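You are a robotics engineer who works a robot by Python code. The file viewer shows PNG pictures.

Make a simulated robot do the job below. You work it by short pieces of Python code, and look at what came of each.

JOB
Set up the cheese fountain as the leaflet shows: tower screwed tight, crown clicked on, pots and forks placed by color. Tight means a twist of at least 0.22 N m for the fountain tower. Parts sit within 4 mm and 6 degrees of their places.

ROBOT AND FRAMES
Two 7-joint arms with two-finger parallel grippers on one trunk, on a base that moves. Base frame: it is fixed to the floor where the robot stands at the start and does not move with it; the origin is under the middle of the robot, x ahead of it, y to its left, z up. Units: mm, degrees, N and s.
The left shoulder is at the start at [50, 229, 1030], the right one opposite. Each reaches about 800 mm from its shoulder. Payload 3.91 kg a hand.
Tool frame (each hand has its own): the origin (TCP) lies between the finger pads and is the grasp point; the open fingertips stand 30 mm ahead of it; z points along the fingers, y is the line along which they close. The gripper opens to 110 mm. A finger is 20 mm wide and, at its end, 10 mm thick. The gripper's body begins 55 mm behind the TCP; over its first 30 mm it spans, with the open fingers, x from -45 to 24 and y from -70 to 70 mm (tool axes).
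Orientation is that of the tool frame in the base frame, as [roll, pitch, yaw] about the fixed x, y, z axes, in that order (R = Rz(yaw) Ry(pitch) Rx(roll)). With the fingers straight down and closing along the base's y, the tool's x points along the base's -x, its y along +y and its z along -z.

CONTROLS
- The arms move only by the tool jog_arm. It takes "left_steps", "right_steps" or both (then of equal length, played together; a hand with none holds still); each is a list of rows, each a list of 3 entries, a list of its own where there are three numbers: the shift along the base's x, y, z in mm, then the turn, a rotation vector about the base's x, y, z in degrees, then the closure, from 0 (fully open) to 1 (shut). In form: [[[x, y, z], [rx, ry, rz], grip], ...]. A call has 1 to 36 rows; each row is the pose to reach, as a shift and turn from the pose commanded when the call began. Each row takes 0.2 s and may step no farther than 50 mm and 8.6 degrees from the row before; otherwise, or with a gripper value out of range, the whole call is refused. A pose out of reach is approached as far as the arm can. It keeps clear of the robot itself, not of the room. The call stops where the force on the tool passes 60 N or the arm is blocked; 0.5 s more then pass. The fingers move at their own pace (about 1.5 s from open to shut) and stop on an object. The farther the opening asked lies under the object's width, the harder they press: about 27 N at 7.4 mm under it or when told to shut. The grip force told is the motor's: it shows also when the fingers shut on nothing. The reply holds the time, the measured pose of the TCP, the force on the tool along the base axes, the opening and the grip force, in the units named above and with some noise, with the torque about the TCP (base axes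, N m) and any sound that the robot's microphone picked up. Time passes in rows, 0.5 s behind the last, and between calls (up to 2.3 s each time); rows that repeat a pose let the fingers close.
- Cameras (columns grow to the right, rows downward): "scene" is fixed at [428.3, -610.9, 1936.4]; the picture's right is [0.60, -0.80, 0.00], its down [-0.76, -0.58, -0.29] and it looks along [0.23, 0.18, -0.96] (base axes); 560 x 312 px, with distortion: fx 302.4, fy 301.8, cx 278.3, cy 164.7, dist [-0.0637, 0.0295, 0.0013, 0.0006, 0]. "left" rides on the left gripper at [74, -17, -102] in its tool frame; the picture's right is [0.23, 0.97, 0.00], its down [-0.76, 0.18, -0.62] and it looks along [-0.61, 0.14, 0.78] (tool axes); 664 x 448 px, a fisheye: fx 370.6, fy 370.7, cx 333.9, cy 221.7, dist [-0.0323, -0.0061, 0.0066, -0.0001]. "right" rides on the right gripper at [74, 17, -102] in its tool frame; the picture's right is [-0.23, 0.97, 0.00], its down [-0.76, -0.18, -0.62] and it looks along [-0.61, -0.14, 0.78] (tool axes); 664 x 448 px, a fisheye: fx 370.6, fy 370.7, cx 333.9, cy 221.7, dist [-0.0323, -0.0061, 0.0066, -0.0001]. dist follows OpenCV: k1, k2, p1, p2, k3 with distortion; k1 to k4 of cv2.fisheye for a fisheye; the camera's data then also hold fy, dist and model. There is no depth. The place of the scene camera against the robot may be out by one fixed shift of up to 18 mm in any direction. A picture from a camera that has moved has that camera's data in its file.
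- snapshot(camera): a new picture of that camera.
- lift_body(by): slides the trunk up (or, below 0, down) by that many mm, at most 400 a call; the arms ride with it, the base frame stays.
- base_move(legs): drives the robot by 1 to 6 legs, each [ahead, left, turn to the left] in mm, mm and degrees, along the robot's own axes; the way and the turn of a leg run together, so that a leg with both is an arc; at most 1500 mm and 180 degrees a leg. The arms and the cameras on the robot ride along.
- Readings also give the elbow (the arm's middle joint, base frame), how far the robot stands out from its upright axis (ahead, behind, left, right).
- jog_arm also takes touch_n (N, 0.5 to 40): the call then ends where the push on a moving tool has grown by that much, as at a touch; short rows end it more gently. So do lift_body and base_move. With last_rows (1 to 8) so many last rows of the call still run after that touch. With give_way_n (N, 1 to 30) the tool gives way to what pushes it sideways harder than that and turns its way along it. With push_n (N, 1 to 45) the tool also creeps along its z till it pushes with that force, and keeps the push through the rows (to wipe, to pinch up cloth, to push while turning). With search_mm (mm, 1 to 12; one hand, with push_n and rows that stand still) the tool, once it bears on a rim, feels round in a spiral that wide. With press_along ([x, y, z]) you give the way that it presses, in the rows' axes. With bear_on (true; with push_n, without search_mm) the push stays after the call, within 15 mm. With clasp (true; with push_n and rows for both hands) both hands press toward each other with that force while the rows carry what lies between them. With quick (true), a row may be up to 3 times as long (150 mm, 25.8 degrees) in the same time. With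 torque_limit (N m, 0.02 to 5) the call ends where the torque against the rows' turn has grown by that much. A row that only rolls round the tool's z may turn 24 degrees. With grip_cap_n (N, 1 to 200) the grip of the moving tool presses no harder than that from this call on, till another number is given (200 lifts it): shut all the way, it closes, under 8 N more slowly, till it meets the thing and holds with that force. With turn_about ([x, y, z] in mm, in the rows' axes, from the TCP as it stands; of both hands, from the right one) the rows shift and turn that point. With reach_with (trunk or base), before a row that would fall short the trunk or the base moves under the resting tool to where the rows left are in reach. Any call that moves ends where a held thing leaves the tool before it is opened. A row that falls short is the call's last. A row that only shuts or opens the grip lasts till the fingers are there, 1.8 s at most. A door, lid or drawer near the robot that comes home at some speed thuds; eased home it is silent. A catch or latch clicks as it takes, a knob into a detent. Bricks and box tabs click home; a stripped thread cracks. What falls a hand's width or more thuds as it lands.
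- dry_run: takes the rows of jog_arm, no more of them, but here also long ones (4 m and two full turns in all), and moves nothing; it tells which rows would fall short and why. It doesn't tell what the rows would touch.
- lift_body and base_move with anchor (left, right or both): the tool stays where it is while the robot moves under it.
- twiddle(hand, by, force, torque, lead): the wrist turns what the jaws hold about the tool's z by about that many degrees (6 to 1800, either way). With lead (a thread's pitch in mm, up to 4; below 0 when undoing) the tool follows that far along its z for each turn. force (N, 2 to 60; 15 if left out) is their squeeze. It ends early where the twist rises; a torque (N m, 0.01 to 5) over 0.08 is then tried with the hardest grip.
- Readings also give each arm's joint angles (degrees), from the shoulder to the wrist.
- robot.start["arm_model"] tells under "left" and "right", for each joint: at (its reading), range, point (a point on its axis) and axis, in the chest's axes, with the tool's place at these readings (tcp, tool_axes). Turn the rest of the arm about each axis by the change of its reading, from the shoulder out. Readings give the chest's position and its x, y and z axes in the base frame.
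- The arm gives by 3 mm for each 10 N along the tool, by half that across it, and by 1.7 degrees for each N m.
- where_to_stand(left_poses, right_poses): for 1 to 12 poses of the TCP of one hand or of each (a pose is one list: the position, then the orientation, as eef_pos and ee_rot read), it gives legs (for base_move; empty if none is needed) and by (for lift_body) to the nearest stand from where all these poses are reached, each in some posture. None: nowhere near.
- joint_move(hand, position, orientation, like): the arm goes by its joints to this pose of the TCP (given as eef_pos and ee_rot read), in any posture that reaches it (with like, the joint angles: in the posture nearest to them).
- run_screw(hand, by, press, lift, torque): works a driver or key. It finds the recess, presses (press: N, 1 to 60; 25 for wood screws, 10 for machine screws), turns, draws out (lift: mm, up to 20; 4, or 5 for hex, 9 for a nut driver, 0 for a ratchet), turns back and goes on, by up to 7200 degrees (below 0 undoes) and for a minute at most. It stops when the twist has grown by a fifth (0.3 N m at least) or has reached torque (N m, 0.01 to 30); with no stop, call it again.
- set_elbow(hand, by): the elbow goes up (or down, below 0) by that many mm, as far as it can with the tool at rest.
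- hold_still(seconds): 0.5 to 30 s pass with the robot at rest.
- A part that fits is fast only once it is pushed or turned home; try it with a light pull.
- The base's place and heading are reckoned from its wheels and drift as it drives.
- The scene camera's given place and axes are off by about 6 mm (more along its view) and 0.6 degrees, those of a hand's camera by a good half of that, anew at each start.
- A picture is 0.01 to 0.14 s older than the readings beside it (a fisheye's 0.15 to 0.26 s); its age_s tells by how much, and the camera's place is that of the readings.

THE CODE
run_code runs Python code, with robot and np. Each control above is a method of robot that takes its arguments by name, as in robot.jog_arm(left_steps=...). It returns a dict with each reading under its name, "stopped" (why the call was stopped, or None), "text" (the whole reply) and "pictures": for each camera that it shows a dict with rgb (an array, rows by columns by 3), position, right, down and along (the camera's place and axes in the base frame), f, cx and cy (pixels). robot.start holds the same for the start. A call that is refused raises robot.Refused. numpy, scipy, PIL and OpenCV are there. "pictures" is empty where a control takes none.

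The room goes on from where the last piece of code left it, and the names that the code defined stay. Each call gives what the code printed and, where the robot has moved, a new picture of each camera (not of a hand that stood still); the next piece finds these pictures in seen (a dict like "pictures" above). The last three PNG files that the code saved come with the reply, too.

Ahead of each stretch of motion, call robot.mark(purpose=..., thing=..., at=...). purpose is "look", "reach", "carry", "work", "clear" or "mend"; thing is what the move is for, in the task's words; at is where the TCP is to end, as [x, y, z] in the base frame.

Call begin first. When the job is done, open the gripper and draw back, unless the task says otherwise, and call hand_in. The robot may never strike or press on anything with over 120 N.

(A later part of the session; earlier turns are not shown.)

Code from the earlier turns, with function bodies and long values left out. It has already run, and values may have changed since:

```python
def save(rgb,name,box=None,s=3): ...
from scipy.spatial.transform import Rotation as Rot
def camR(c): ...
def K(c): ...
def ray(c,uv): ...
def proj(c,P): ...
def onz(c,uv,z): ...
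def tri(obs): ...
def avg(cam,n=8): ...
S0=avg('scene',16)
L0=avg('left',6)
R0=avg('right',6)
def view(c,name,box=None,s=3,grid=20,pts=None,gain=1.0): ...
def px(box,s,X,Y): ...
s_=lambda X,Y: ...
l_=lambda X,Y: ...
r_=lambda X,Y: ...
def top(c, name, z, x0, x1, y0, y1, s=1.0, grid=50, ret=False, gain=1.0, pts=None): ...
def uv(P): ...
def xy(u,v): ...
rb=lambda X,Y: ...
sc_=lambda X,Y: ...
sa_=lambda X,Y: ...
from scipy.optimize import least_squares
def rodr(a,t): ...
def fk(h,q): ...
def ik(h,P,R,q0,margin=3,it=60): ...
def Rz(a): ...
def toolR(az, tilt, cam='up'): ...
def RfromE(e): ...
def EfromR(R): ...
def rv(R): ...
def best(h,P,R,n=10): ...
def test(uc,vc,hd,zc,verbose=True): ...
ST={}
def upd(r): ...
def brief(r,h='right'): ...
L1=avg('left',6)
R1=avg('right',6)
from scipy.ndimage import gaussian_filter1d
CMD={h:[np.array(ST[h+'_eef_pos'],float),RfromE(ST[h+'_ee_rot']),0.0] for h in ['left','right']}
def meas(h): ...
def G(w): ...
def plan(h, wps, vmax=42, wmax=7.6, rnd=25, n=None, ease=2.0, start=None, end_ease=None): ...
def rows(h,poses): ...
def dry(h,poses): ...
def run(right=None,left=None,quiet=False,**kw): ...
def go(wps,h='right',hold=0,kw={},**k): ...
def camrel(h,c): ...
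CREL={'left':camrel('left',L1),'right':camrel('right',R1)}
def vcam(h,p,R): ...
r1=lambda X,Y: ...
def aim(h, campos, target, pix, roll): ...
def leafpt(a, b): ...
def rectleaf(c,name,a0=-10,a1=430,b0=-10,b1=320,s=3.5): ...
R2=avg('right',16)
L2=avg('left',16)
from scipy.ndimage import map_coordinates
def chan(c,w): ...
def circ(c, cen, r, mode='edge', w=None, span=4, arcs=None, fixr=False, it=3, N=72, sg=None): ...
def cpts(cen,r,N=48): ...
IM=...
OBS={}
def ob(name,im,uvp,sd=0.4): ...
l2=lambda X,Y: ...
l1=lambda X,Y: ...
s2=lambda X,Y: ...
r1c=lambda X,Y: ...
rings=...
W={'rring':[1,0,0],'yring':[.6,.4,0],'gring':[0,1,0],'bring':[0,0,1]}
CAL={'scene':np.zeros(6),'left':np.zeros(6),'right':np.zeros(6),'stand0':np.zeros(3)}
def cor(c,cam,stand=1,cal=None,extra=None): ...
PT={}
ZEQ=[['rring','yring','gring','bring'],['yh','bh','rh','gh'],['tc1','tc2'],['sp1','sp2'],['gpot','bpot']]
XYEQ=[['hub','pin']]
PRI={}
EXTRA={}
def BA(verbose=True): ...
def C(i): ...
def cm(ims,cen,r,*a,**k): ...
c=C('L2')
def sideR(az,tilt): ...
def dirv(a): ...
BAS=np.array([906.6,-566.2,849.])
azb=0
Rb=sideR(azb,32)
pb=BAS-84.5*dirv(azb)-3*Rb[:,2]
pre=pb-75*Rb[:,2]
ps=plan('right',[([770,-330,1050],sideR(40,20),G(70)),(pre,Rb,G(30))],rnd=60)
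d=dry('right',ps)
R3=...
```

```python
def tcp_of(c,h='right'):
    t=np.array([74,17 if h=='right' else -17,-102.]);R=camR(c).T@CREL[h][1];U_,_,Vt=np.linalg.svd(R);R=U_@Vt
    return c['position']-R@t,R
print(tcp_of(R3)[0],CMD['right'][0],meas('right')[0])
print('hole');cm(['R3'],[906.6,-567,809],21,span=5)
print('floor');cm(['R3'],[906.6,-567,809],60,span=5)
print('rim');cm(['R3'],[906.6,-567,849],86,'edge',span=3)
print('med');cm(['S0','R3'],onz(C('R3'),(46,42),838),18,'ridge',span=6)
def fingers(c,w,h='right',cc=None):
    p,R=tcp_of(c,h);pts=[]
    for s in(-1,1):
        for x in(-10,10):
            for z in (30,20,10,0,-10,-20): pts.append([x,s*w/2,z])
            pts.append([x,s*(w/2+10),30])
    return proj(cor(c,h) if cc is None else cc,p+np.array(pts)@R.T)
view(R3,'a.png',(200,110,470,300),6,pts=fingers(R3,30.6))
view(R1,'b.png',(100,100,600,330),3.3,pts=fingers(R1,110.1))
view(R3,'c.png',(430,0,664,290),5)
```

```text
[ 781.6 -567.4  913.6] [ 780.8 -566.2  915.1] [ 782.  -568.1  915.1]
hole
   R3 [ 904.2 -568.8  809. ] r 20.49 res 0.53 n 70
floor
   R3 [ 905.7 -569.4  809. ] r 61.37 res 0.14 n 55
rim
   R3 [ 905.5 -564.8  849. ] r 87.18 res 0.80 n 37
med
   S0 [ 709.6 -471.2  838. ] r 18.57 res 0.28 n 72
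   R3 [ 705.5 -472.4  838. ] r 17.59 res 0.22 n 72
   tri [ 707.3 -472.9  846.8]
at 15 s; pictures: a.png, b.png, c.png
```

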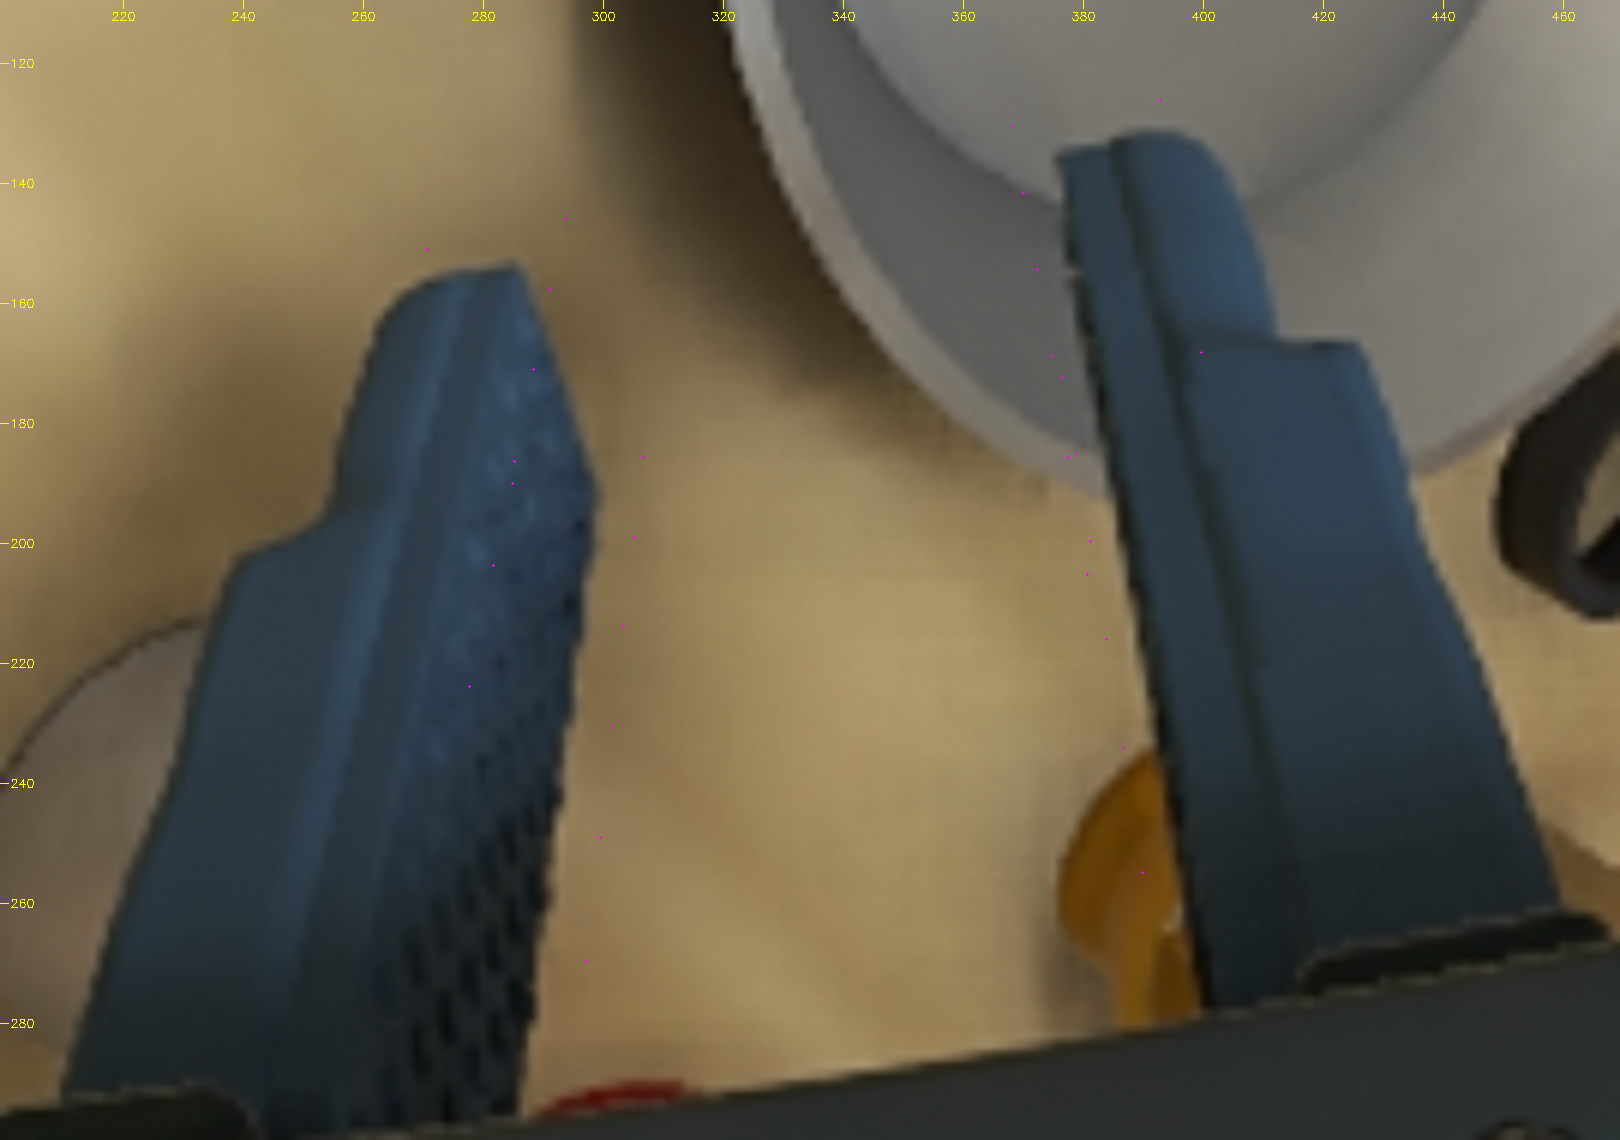

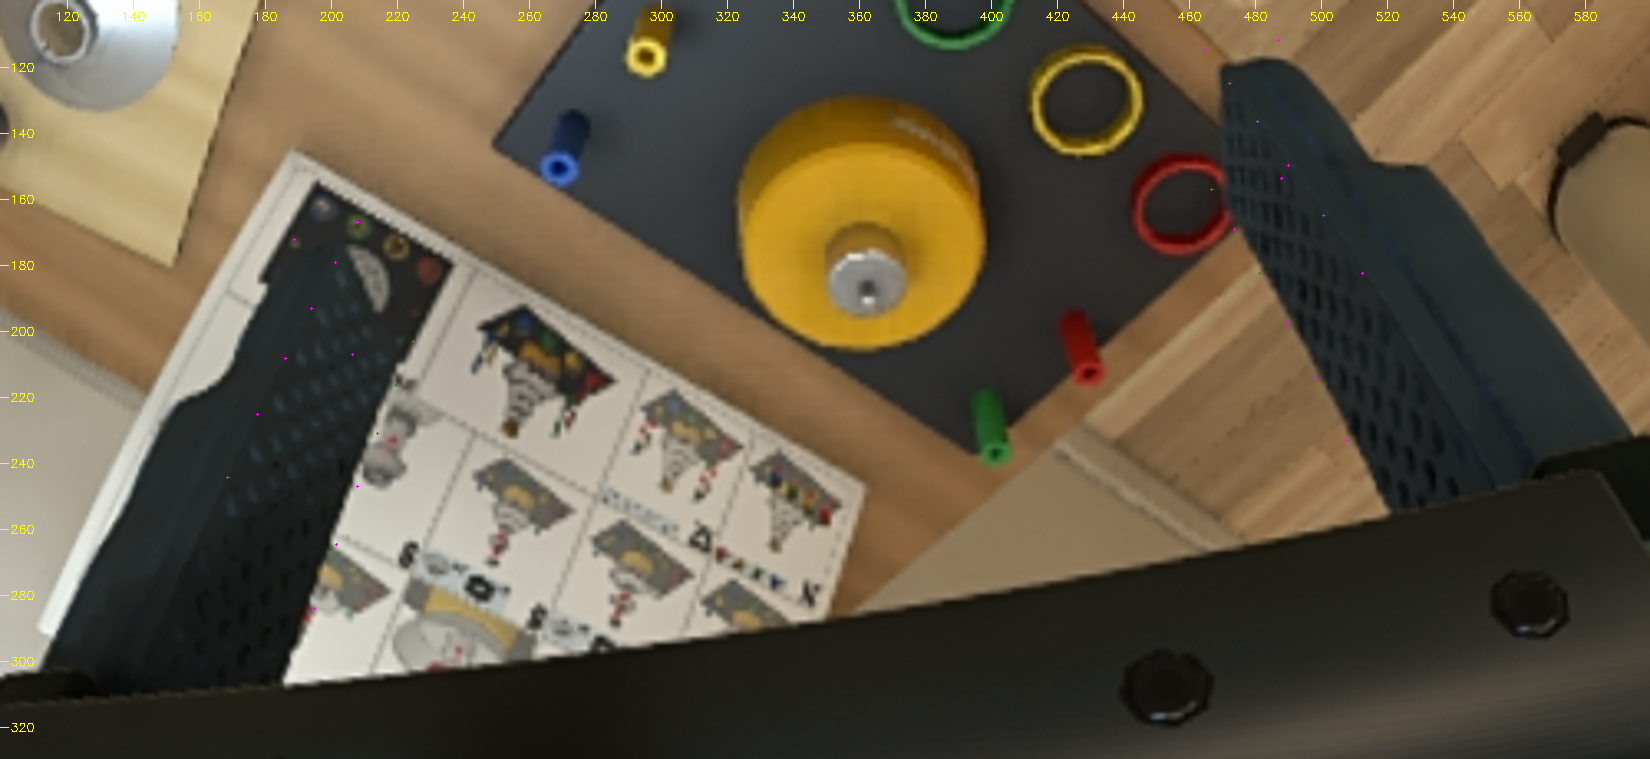

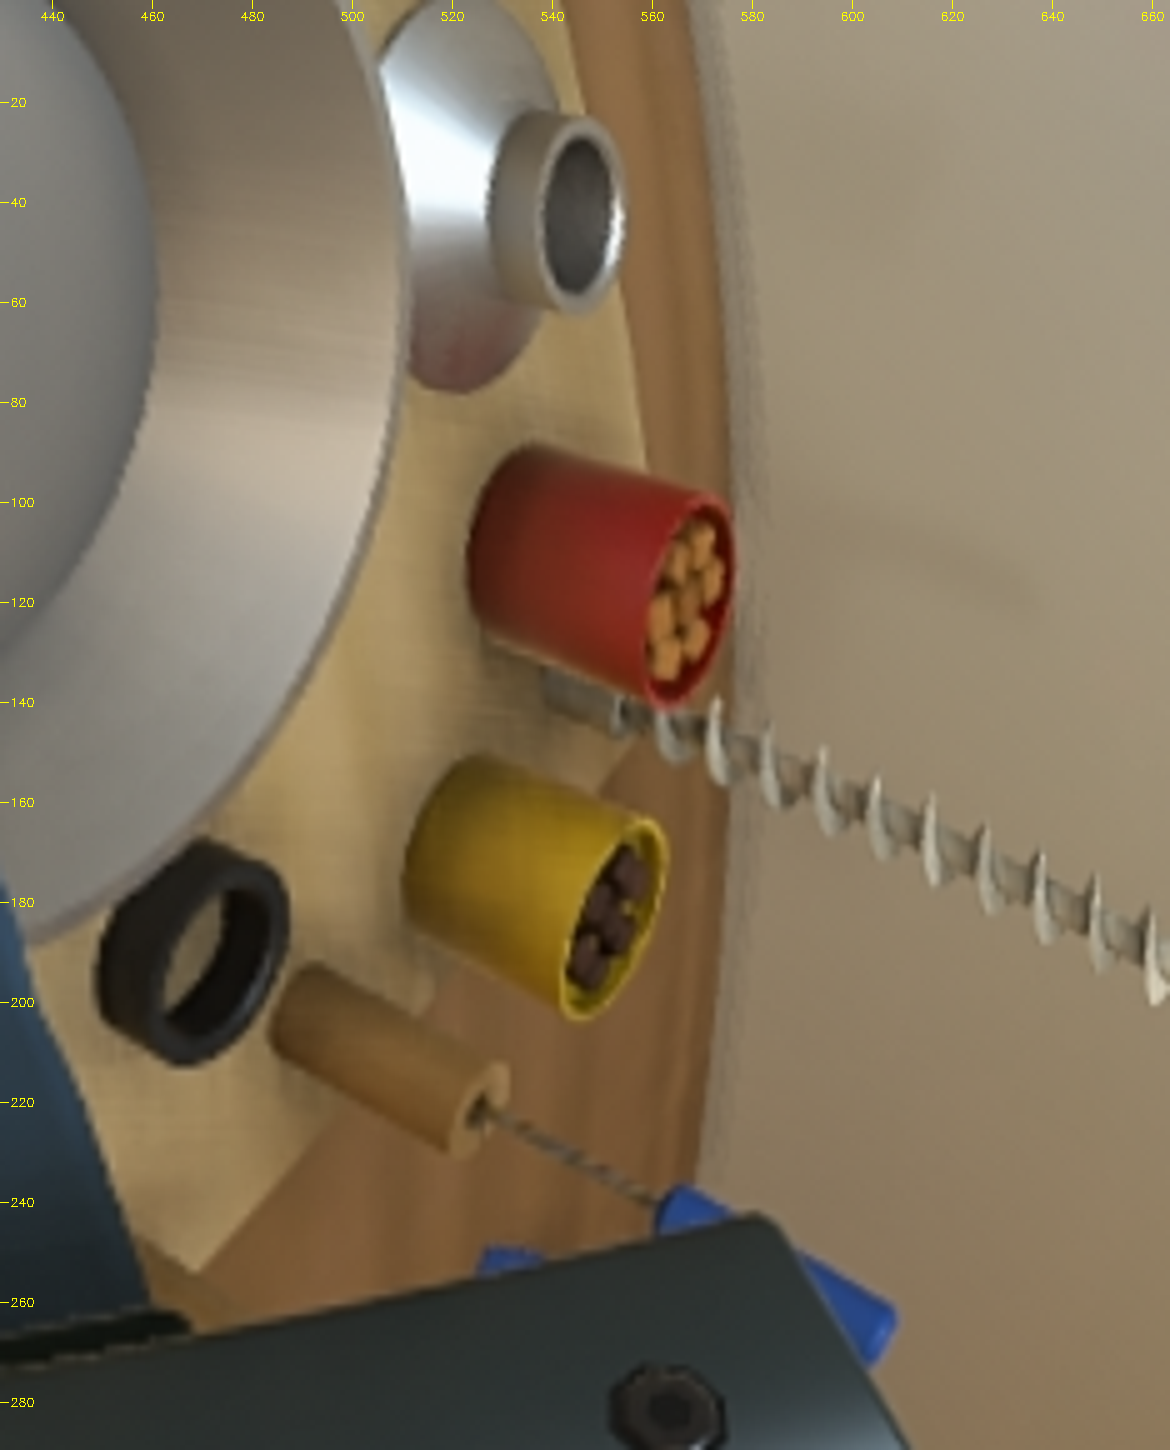

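```python
r3c=lambda X,Y:px((430,0),5,X,Y);r3a=lambda X,Y:px((200,110),6,X,Y);r1b=lambda X,Y:px((100,100),3.3,X,Y)
for i in ['S0','R1','R3']:
    ob('floor',i,circ(C(i),[906,-567,809],60.5,span=5)['uv'],0.3 if i!='R1' else 0.7)
ob('basinhole','R3',circ(C('R3'),[905,-568,809],21,span=4)['uv'],0.7)
for i in ['S0','R3']: ob('medtop',i,circ(C(i),[707,-472,838],18,'ridge',span=6)['uv'],0.3)
ob('smalltop','R3',r3c(580,214));ob('rpot','R3',r3c(687,601));ob('rpot','S0',s2(1076,413));ob('ypot','R3',r3c(613,918));ob('ypot','S0',s2(1172,522),0.7)
ob('sp3','R3',r3c(216,962));ob('sp3','S0',s2(995,672));ob('bfh','R3',r3c(480,1110));ob('bfh','S0',s2(1139,632))
ob('bc2','R3',r3c(197,1272),.7);ob('bc2','S0',s2(1062,1212),.7) if False else OBS.pop(('bc2','R3'))
ZEQ[:]=[['rring','yring','gring','bring'],['yh','bh','rh','gh'],['tc1','tc2'],['sp1','sp2','sp3'],['gpot','bpot','rpot','ypot'],['bigtop','medtop','smalltop']]
XYEQ.append(['floor','basinhole'])
FOBS=[(30.6,-1,1,r3a(516,263)),(30.6,-1,-1,r3a(598,490)),(30.6,1,1,r3a(1058,156)),(110.1,-1,1,r1b(345,249)),(110.1,-1,-1,r1b(394,352)),(110.1,1,1,r1b(1220,66)),(110.1,1,-1,r1b(1226,205))]
CAL['fing']=np.array([2,30,9.5])
def toolcam(h,cal=None):
    c=dict(R1);c['position']=np.array([74,17 if h=='right' else -17,-102.]);c['right'],c['down'],c['along']=CREL[h][1];return cor(c,h,1,cal)
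def BA(verbose=True,show=None):
    names=sorted({k[0] for k in OBS});ims=sorted({k[1] for k in OBS if IM[k[1]][0]!='scene'})
    for n in names:
        if n not in PT: PT[n]=tri([(cor(IM[i][2],IM[i][0],IM[i][1]),v[0]) for (m,i),v in OBS.items() if m==n])[0]
    x0=np.r_[CAL['scene'],CAL['left'],CAL['right'],CAL['stand0'],CAL['fing'],np.concatenate([EXTRA.get(i,np.zeros(6)) for i in ims]),np.concatenate([PT[n] for n in names])]
    byim={}
    for (n,i),v in OBS.items(): byim.setdefault(i,[]).append((names.index(n),v[0],v[1]))
    def un(x):
        cal={'scene':x[:6],'left':x[6:12],'right':x[12:18],'stand0':x[18:21],'fing':x[21:24]};E=x[24:24+6*len(ims)].reshape(-1,6);return cal,E,x[24+6*len(ims):].reshape(-1,3)
    def f(x,rep=False):
        cal,E,P=un(x);res=[]
        for i,l in byim.items():
            c=cor(IM[i][2],IM[i][0],IM[i][1],cal,E[ims.index(i)] if i in ims else None)
            e=proj(c,P[[a[0] for a in l]])-np.array([a[1] for a in l])
            if rep: print(i,'rms %.2f'%np.sqrt((e**2).mean()),[(names[a[0]],b.round(1).tolist()) for a,b in zip(l,e) if np.abs(b).max()>0.9],end='; ')
            e=e/np.array([a[2] for a in l])[:,None];e=np.sign(e)*np.sqrt(8*(np.sqrt(1+e*e/4)-1))
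            res.append(e.ravel())
        fg=cal['fing'];e=proj(toolcam('right',cal),[[b*fg[2],a*(w/2+fg[0]),fg[1]] for w,a,b,_ in FOBS])-np.array([o[3] for o in FOBS])
        if rep: print('\nfing',e.ravel())
        res+=[e.ravel()/0.8,(fg-[2,30,9.5])/[2,2.5,1]]
        res+=[cal['scene']/[12,12,12,.6,.6,.6],cal['left']/[2.5,2.5,5,.3,.3,.3],cal['right']/[2.5,2.5,5,.3,.3,.3],cal['stand0']/[8,8,.8],(E/[.6,.6,.6,.06,.06,.06]).ravel()]
        for g in ZEQ:
            z=np.array([P[names.index(n),2] for n in g if n in names]);res.append((z-z.mean())/0.15)
        for a,b in XYEQ: res.append((P[names.index(a),:2]-P[names.index(b),:2])/0.1)
        for n,(p,sd) in PRI.items(): res.append((P[names.index(n)]-p)/sd)
        return np.concatenate(res)
    o=least_squares(f,x0);cal,E,P=un(o.x);CAL.update(cal)
    sd=np.sqrt(np.diag(np.linalg.inv(o.jac.T@o.jac)));cs,_,Ps=un(sd)
    for i,e in zip(ims,E): EXTRA[i]=e
    for n,p in zip(names,P): PT[n]=p
    if verbose:
        f(o.x,True)
        for k in cal: print(k,np.round(cal[k],2).tolist(),'+-',np.round(cs[k],2).tolist())
        for n,p,s in zip(names,P,Ps):
            if show is None or n in show: print(n,p,s)
BA()
for z in [846,849,852]: cm(['R3','R1','S0'],[PT['floor'][0],PT['floor'][1],z],86,'edge',span=3)
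```

```text
S0 rms 0.17 []; L0 rms 0.27 []; R0 rms 0.19 []; R1 rms 0.21 []; L1 rms 0.24 []; L2 rms 0.22 []; R2 rms 0.20 []; R3 rms 0.06 []; 
fing [ 0.9  0.2 -0.  -0.2 -0.5  0.1 -1.2 -1.3  0.2  1.2  0.3  0.8  0.2 -1.3]
scene [-2.4, 4.74, -5.0, -0.17, 0.04, 0.34] +- [5.31, 6.57, 2.91, 0.32, 0.25, 0.11]
left [1.39, 1.51, -10.33, 0.01, -0.25, -0.15] +- [1.11, 1.51, 1.18, 0.12, 0.13, 0.11]
right [0.15, -0.8, -2.68, 0.56, 0.16, 0.29] +- [0.31, 0.95, 0.89, 0.13, 0.09, 0.08]
stand0 [7.39, -8.03, 0.26] +- [1.26, 1.83, 0.12]
fing [3.33, 31.04, 9.68] +- [0.26, 1.27, 0.16]
basinhole [ 902.9 -565.2  813.7] [2.1 1.2 2.8]
bcorner [1016.8 -237.2  807.2] [6.6 1.8 7.9]
bfh [ 999.5 -742.1  861. ] [2.1 2.2 1.7]
bh [ 756.2 -127.7  865.3] [1.4 0.8 1.7]
bigtop [ 910.4 -380.6  838. ] [1.7 1.  1.9]
bpot [1025.3 -399.   855.5] [1.8 1.1 1.5]
bring [ 581.7 -144.6  829.1] [1.  0.8 1.7]
floor [ 902.9 -565.2  813.7] [2.1 1.2 2.7]
gh [701.3 166.9 865.3] [1.6 1.5 1.7]
gpot [ 804.9 -438.6  855.5] [1.2 1.  1.5]
gring [558.6 -59.3 829.1] [1.  1.  1.7]
hub [674.5   9.5 893.9] [1.3 1.1 1.6]
medtop [ 706.4 -469.9  838. ] [0.9 0.7 1.9]
pin [674.5   9.5 909.8] [1.3 1.1 1.7]
rh [627.5 153.4 865.3] [1.4 1.5 1.7]
rpot [1082.9 -658.8  855.5] [2.4 1.7 1.5]
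rring [531.9 120.8 829.1] [1.2 1.4 1.7]
smalltop [1063.9 -575.2  838. ] [2.4 1.2 1.8]
sp1 [ 693.2 -372.4  822.6] [1.5 1.3 2.1]
sp2 [ 784.8 -350.2  822.6] [1.7 1.3 2.1]
sp3 [ 957.5 -701.2  822.6] [2.1 2.2 2.1]
tc1 [ 547.8 -193.8  811.9] [1.2 1.  2.1]
tc2 [482.4 154.3 811.9] [1.3 1.6 2.1]
towertop [1040.  -475.1 1002.5] [2.9 1.3 2.5]
yh [ 682.3 -141.1  865.3] [1.2 0.8 1.7]
ypot [1061.  -728.5  855.5] [2.4 2.1 1.5]
yring [541.2  33.1 829.1] [1.1 1.2 1.7]
   R3 [ 902.8 -565.3  846. ] r 86.43 res 0.15 n 49
   R1 [ 903.8 -565.5  846. ] r 86.11 res 0.31 n 72
   S0 [ 903.3 -564.9  846. ] r 87.10 res 0.13 n 72
   tri [ 903.  -565.1  846.4]
   R3 [ 899.9 -563.9  849. ] r 84.84 res 0.17 n 46
   R1 [ 901.6 -563.9  849. ] r 85.63 res 0.31 n 72
   S0 [ 902.1 -565.   849. ] r 86.88 res 0.13 n 72
   tri [ 903.1 -565.1  846.3]
   R3 [ 903.3 -566.7  852. ] r 86.90 res 0.83 n 40
   R1 [ 899.6 -562.5  852. ] r 85.41 res 0.30 n 72
   S0 [ 900.8 -565.2  852. ] r 86.58 res 0.12 n 72
   tri [ 901.2 -564.8  851.9]
at 15 s; pictures: none, as the robot has not moved
```

```python
BAS=np.array([902.9,-565.2,846.3])
Rb=sideR(0,33);pb=BAS-84.5*dirv(0)-7*Rb[:,2]+[-0.5,1,1]
robot.mark(purpose='reach',thing='basin',at=[float(x) for x in pb])
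ps=plan('right',[(pb-40*Rb[:,2],Rb,G(20)),(pb,Rb,G(17))],vmax=18,rnd=10)
ps+=[(pb,Rb,1.0)]
d=dry('right',ps)
if 'every row' in d['text']:
    r=run(right=ps)
    R4=avg('right',4);IM['R4']=('right',1,R4);print(tcp_of(R4)[0])
    cm(['R4'],[902.9,-565.2,812],60.5,span=4);cm(['R4'],BAS,86.4,span=3)
```

```text
7 rows: every row is in reach
t 17.3 stop None pos [ 815.8 -564.3  853.7] rot [146.6   0.   90. ] F [0.4 0.8 1.4] T [-0.01, 0.01, -0.01] w 0.0 g 18.0
  q [  88.  137. -131.  122. -157.   42.   -6.] elbow [ 558. -751. 1194.] chest [ 236.9 -389.4 1199.9]
  > right joints allow a turn about the tool's z of: [200.0, -180.0]
  err [ 1.7 -0.1  0.5] [-0.  -0.4 -0. ]
[ 816.7 -563.8  854. ]
   R4 [ 902.7 -566.7  812. ] r 58.96 res 1.05 n 58
   R4 [ 903.2 -565.4  846.3] r 86.89 res 0.79 n 44
at 17 s; pictures: scene, right
```

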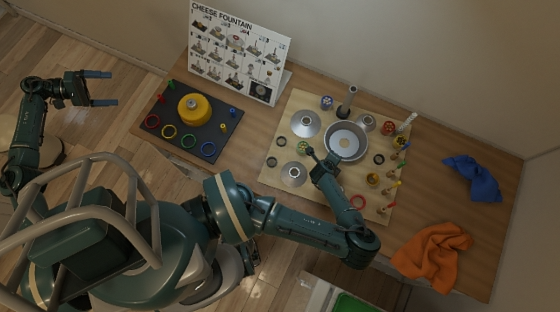

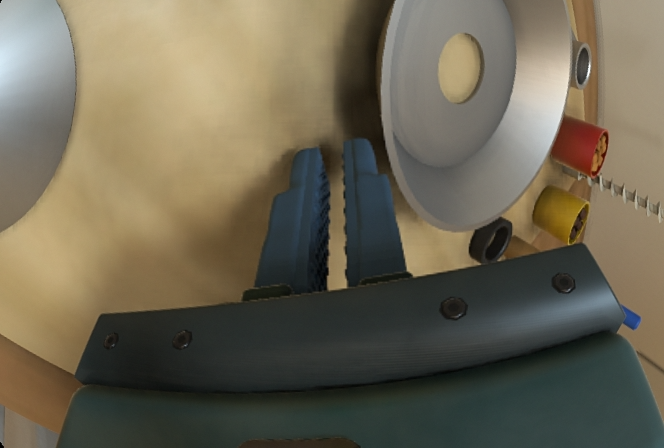

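```python
print(r['text'])
S4=avg('scene',8);IM['S4']=('scene',1,S4)
h0=onz(C('R4'),(461,67),812);print(h0)
cm(['R4','S4'],h0,60.5,span=5);cm(['R4','S4'],[h0[0],h0[1],846.3],86.4,span=4)
for p,R,g in ps: print(p,Rb.T@(BAS-84.5*dirv(0)-p),110*(1-g))
c=C('R3');view(c,'a.png',(260,0,460,200),6,pts=np.r_[proj(c,cpts(BAS,84.5,96)),proj(c,[pb+Rb[:,2]*k for k in range(-70,31,5)])])
c=C('R4');view(c,'b.png',(260,0,664,300),4,pts=np.r_[proj(c,cpts(BAS,84.5,96)),proj(c,cpts([h0[0],h0[1],846.3],84.5,96))])
view(S4,'c.png',(255,75,425,230),6)
```

```text
time: 17.3
left_eef_pos: [493.5, 148.1, 1096.3]
left_ee_rot: [-108.0, -12.3, -129.2]
left_wrist_force: [0.3, -1.2, -0.2]
left_ft_torque: [0.01, 0.01, -0.01]
left_width: 110.1
left_grip_force: 0.1
left_joint angles: [81.6, 14.1, -76.3, 34.4, -31.7, 85.6, -166.0]
left_elbow: [152.6, 57.2, 1160.0]
right_eef_pos: [815.8, -564.3, 853.7]
right_ee_rot: [146.6, 0.0, 90.0]
right_wrist_force: [0.4, 0.8, 1.4]
right_ft_torque: [-0.01, 0.01, -0.01]
right_width: 0.0
right_grip_force: 18.0
right_joint angles: [88.4, 136.6, -131.1, 122.1, -156.8, 42.0, -6.3]
right_elbow: [557.8, -750.8, 1193.5]
right joints allow a turn about the tool's z of: [200.0, -180.0]
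trunk travel left (down, up): [-419.0, 84.0]
robot x, y, heading: [235.3, -387.9, 61.6]
stands out: [687.0, 295.0, 350.0, 618.0]
chest position: [236.9, -389.4, 1199.9]
chest axes: [[0.4737, 0.8807, 0.0], [-0.8807, 0.4737, -0.0001], [-0.0001, 0.0, 1.0]]
[ 936.4 -553.1  812. ]
   R4 [ 937.9 -554.2  812. ] r 61.95 res 0.26 n 52
   S4 [ 933.4 -553.7  812. ] r 59.78 res 0.34 n 72
   tri [ 932.4 -553.1  815.8]
   R4 [ 933.9 -553.4  846.3] r 86.25 res 0.22 n 48
   S4 [ 936.6 -555.3  846.3] r 84.04 res 0.91 n 72
   tri [ 937.9 -555.1  843.7]
[ 782.4 -565.9  911. ] [ 0.7 -5.1 73.9] 28.55324809320266
[ 787.5 -565.1  898.8] [-0.1 -2.7 60.8] 24.230324478176232
[ 795.2 -564.3  883. ] [-0.9 -0.5 43.4] 19.64901187784527
[ 804.5 -564.2  868. ] [-1.  -0.1 25.7] 18.322514864914485
[ 811.7 -564.2  856.9] [-1.  -0.1 12.5] 17.32963616982103
[ 814.1 -564.2  853.2] [-1.  -0.1  8.1] 17.0
[ 814.1 -564.2  853.2] [-1.  -0.1  8.1] 0.0
at 17 s; pictures: a.png, b.png, c.png
```

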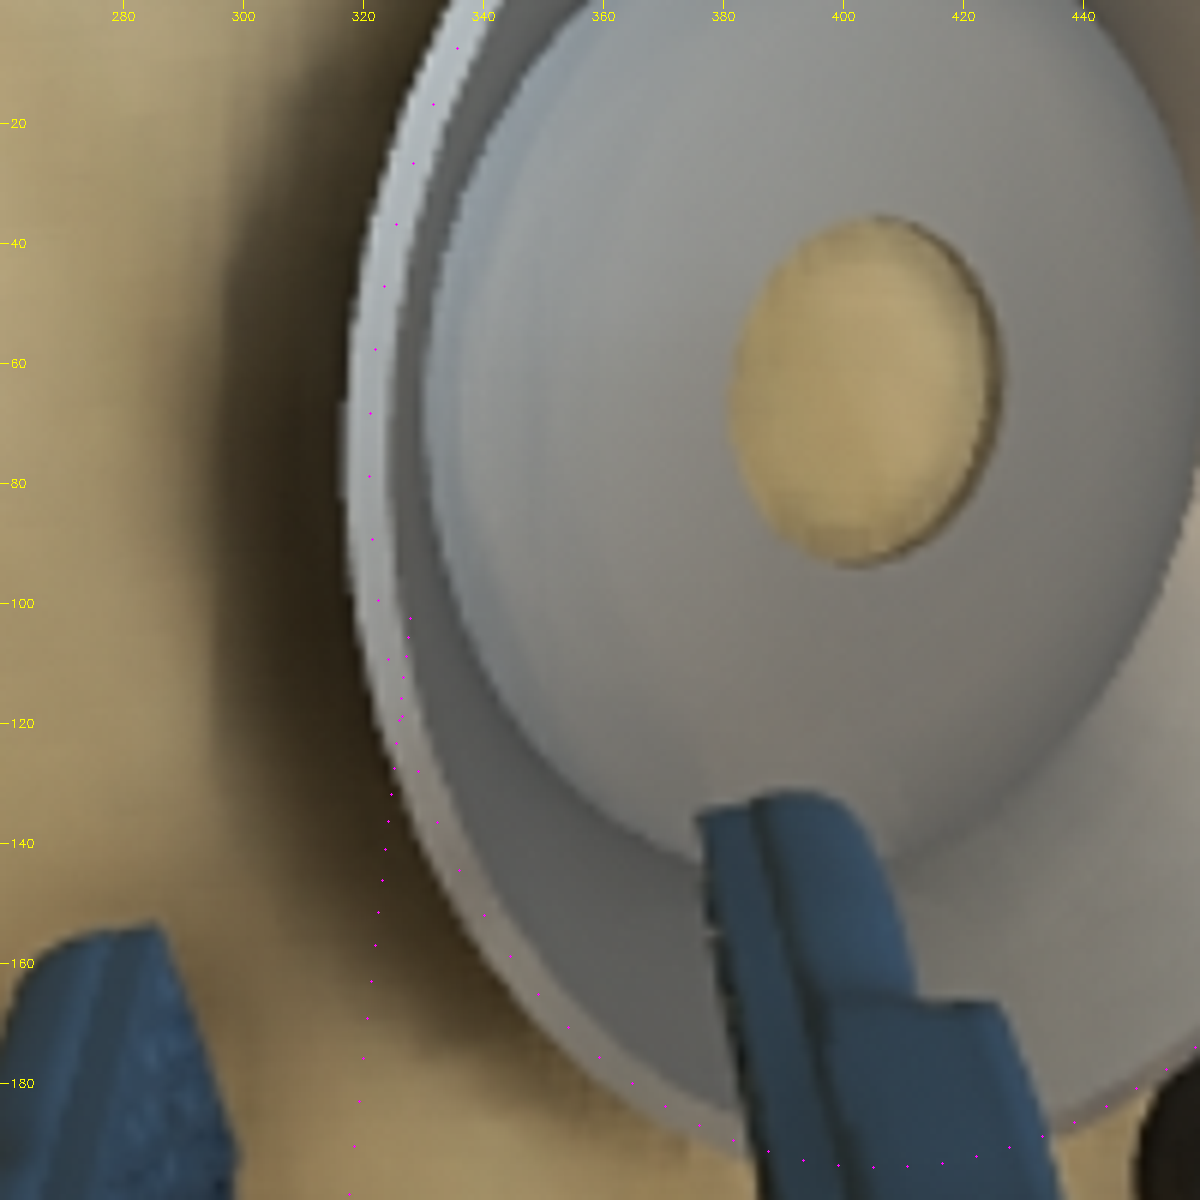

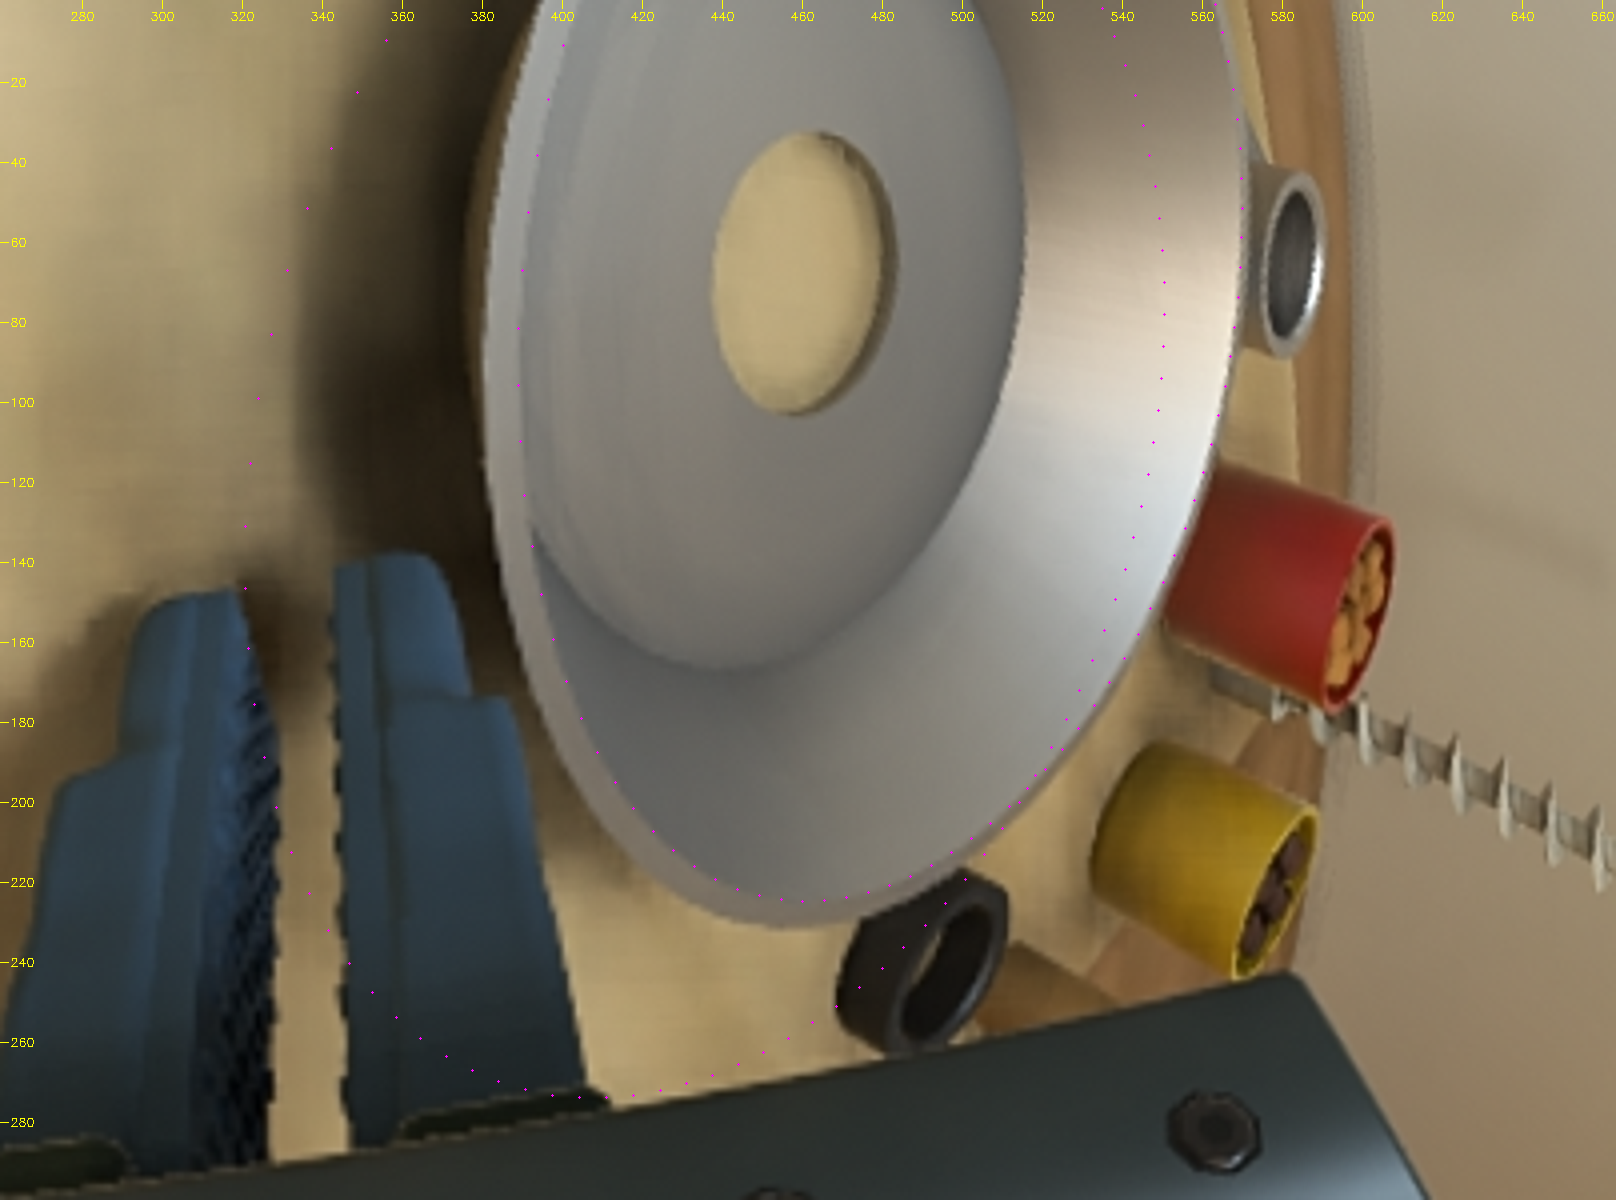

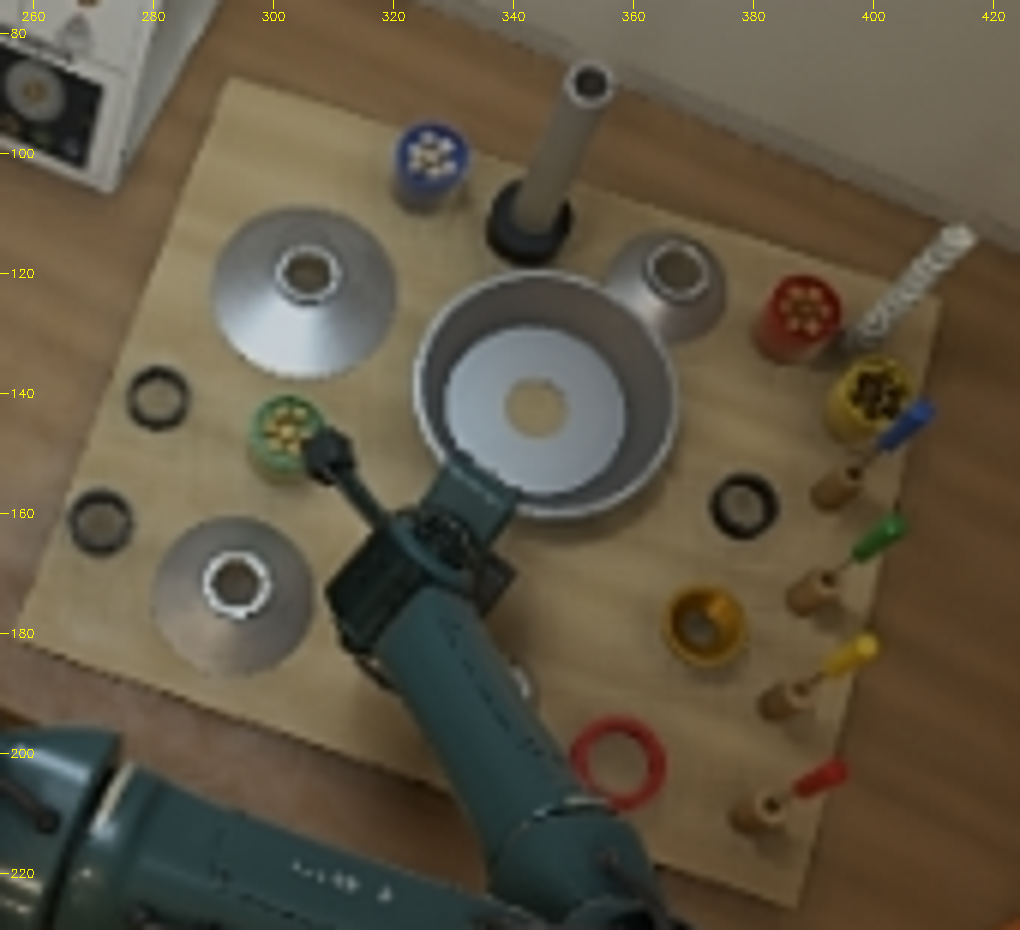

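```python
BAS=np.array([933.9,-553.4,846.3]);rim=BAS-84.5*dirv(0)
z=Rb[:,2];off=np.array([-1.2,0.3,0])
p0=CMD['right'][0]
robot.mark(purpose='mend',thing='basin',at=[float(x) for x in rim-7*z])
ps=plan('right',[(p0-28*z,Rb,1.0),(rim-55*z+off,Rb,G(42))],vmax=16,rnd=8)
ps+=plan('right',[(rim-18*z+off,Rb,G(42))],vmax=9,start=ps[-1])
d=dry('right',ps)
if 'every row' in d['text']:
    r=run(right=ps)
    R5=avg('right',4);IM['R5']=('right',1,R5);print(tcp_of(R5)[0])
    cm(['R5'],[933.9,-553.4,812],60.5,span=4);cm(['R5'],BAS,86.4,span=3)
```

```text
13 rows: every row is in reach
t 20.4 stop None pos [ 840.5 -552.5  860.4] rot [146.9   0.   90.1] F [-0.8  0.5  0.2] T [-0.01, -0.01, 0.0] w 42.3 g 0.1
  q [  86.  132. -127.  120. -152.   43.   -6.] elbow [ 585. -742. 1200.] chest [ 237.1 -389.4 1199.9]
  > right joints allow a turn about the tool's z of: [200.0, -190.0]
  err [ 2.1  0.6 -1. ] [ 0.  -0.1  0.1]
[ 841.  -553.4  861.1]
   R5 [ 936.2 -554.7  812. ] r 61.10 res 0.23 n 61
   R5 [ 934.2 -553.3  846.3] r 86.81 res 0.16 n 46
at 20 s; pictures: scene, right
```

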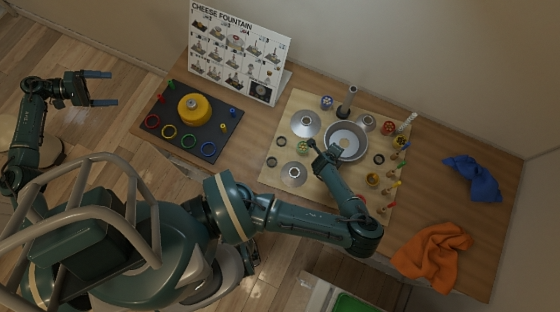

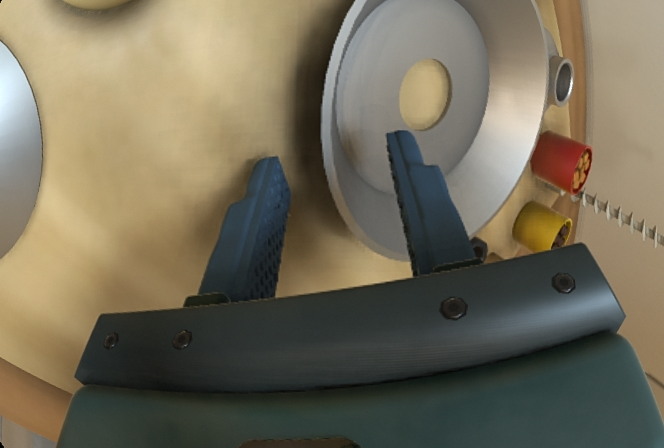

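```python
p0=CMD['right'][0];pb=p0+11*z
robot.mark(purpose='mend',thing='basin',at=[float(x) for x in pb])
ps=[(p0+3*z,Rb,G(32)),(p0+8*z,Rb,G(22)),(pb,Rb,G(16)),(pb,Rb,G(16)),(pb,Rb,1.0),(pb,Rb,1.0)]
r=run(right=ps)
R6=avg('right',4);IM['R6']=('right',1,R6);print(tcp_of(R6)[0])
cm(['R6'],[933.9,-553.4,814],60.5,span=4);cm(['R6'],BAS,86.4,span=3)
```

```text
t 21.9 stop None pos [ 845.6 -553.6  851.8] rot [146.6   0.3  90.2] F [-0.2  0.5  0.6] T [-0.11, -0.2, 0.14] w 3.5 g 26.6
  q [  88.  130. -129.  118. -154.   42.   -5.] elbow [ 588. -734. 1196.] chest [ 236.9 -389.3 1199.9]
  > right joints allow a turn about the tool's z of: [200.0, -190.0]
  err [ 1.2 -0.5 -0.4] [-0.3 -0.4  0.2]
[ 846.7 -553.1  853.7]
   R6 [ 935.3 -554.7  814. ] r 61.23 res 0.35 n 60
   R6 [ 934.3 -554.9  846.3] r 85.75 res 0.35 n 49
at 22 s; pictures: scene, right
```

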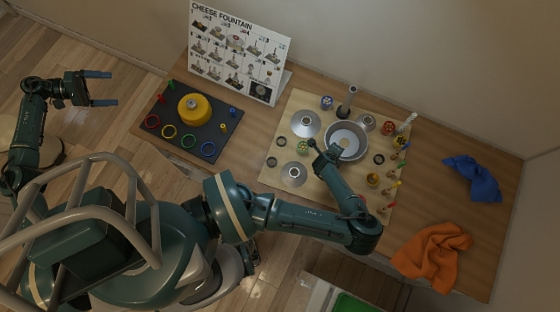

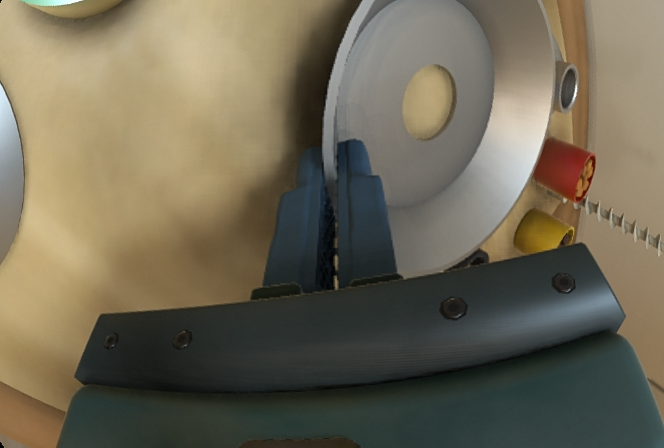

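```python
HUB=PT['hub'].copy()
p0,R0c,_=CMD['right']
hold_t=R0c.T@(np.array([934.5,-554.3,811])-tcp_of(R6)[0]);print(hold_t)
def basinpose(c,az): R=sideR(az,33);return np.array(c,float)-R@hold_t,R
c0=p0+R0c@hold_t
wp=[basinpose(c0+[-3,0,50],0),basinpose([880,-490,945],8),basinpose([745,-200,960],42),basinpose([HUB[0],HUB[1],945],65),basinpose([HUB[0],HUB[1],925],65)]
ps=plan('right',wp,vmax=36,rnd=28,ease=3)
d=dry('right',ps)
if 'every row' in d['text']:
    robot.mark(purpose='carry',thing='basin',at=[float(x) for x in basinpose([HUB[0],HUB[1],867],65)[0]])
    r=run(right=ps)
    R7=avg('right',4);IM['R7']=('right',1,R7);print(tcp_of(R7)[0])
    L7=avg('left',6);IM['L7']=('left',1,L7)
    view(R7,'a.png',(250,0,664,300),4);view(L7,'b.png',(300,0,560,230),5)
```

```text
[-1.2 50.4 83.6]
21 rows: right hand would fall short: row 7, 8, 9, 10, 11, 12, 13, 14, 15, 16, 17, 18, 19, 20, 21 (row 7: joint 4 at its end (1 is at the shoulder); short by 6.0 mm and 1.0 degrees; another posture of the arm reaches the last pose; with reach_with the robot looks for a place from which the rows are in reach)
at 22 s; pictures: scene
```

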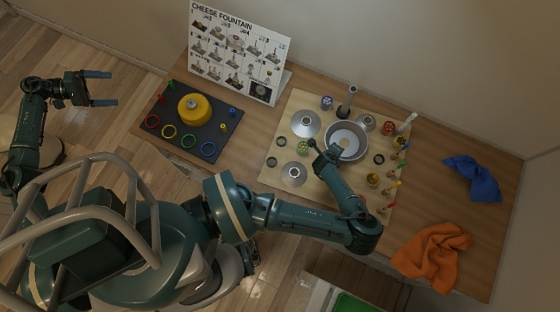

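```python
def SH(): return np.array(ST['chest position'])+np.array(ST['chest axes']).T@[50,-229,0] if False else np.array(ST['chest position'])+Rz(ST['robot x, y, heading'][2])@[50,-229,0]
def wd(ps): return [int(np.linalg.norm(p-190*R[:,2]-SH())) for p,R,g in ps]
wp=[basinpose(c0+[-3,0,50],2),basinpose([900,-500,915],25),basinpose([870,-400,935],50),basinpose([780,-170,950],72),basinpose([HUB[0],HUB[1],945],70),basinpose([HUB[0],HUB[1],925],70)]
ps=plan('right',wp,vmax=36,rnd=28,ease=3);print(SH(),wd(ps))
print(min(np.linalg.norm((p+R@hold_t)[:2]-PT['towertop'][:2]) for p,R,g in ps))
d=dry('right',ps)
if 'every row' in d['text']:
    robot.mark(purpose='carry',thing='basin',at=[float(x) for x in basinpose([HUB[0],HUB[1],867],70)[0]])
    r=run(right=ps)
    R7=avg('right',4);IM['R7']=('right',1,R7);print(tcp_of(R7)[0])
    L7=avg('left',6);IM['L7']=('left',1,L7)
    view(R7,'a.png',(250,0,664,300),4);view(L7,'b.png',(300,0,560,230),5)
```

```text
[ 462.1 -454.2 1199.9] [347, 338, 326, 316, 309, 304, 302, 302, 301, 296, 286, 279, 274, 273, 275, 277, 277, 279, 284, 294, 308, 319, 325, 327]
133.48199887659467
24 rows: every row is in reach
t 27.1 stop None pos [645.1 -72.6 967.1] rot [146.6   0.1 159.9] F [-0.9 -0.1 -1.8] T [-0.14, 0.08, 0.03] w 3.7 g 26.9
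  q [  37.   47.  -41.  123. -141.   87.  -46.] elbow [ 726. -432. 1031.] chest [ 236.9 -389.4 1197.2]
  > right joints allow a turn about the tool's z of: [250.0, -140.0]
  err [ 1.8 -0.  -0.6] [ 0.3 -0.2 -0.1]
[646.1 -73.2 967.2]
at 27 s; pictures: scene, right, a.png, b.png
```

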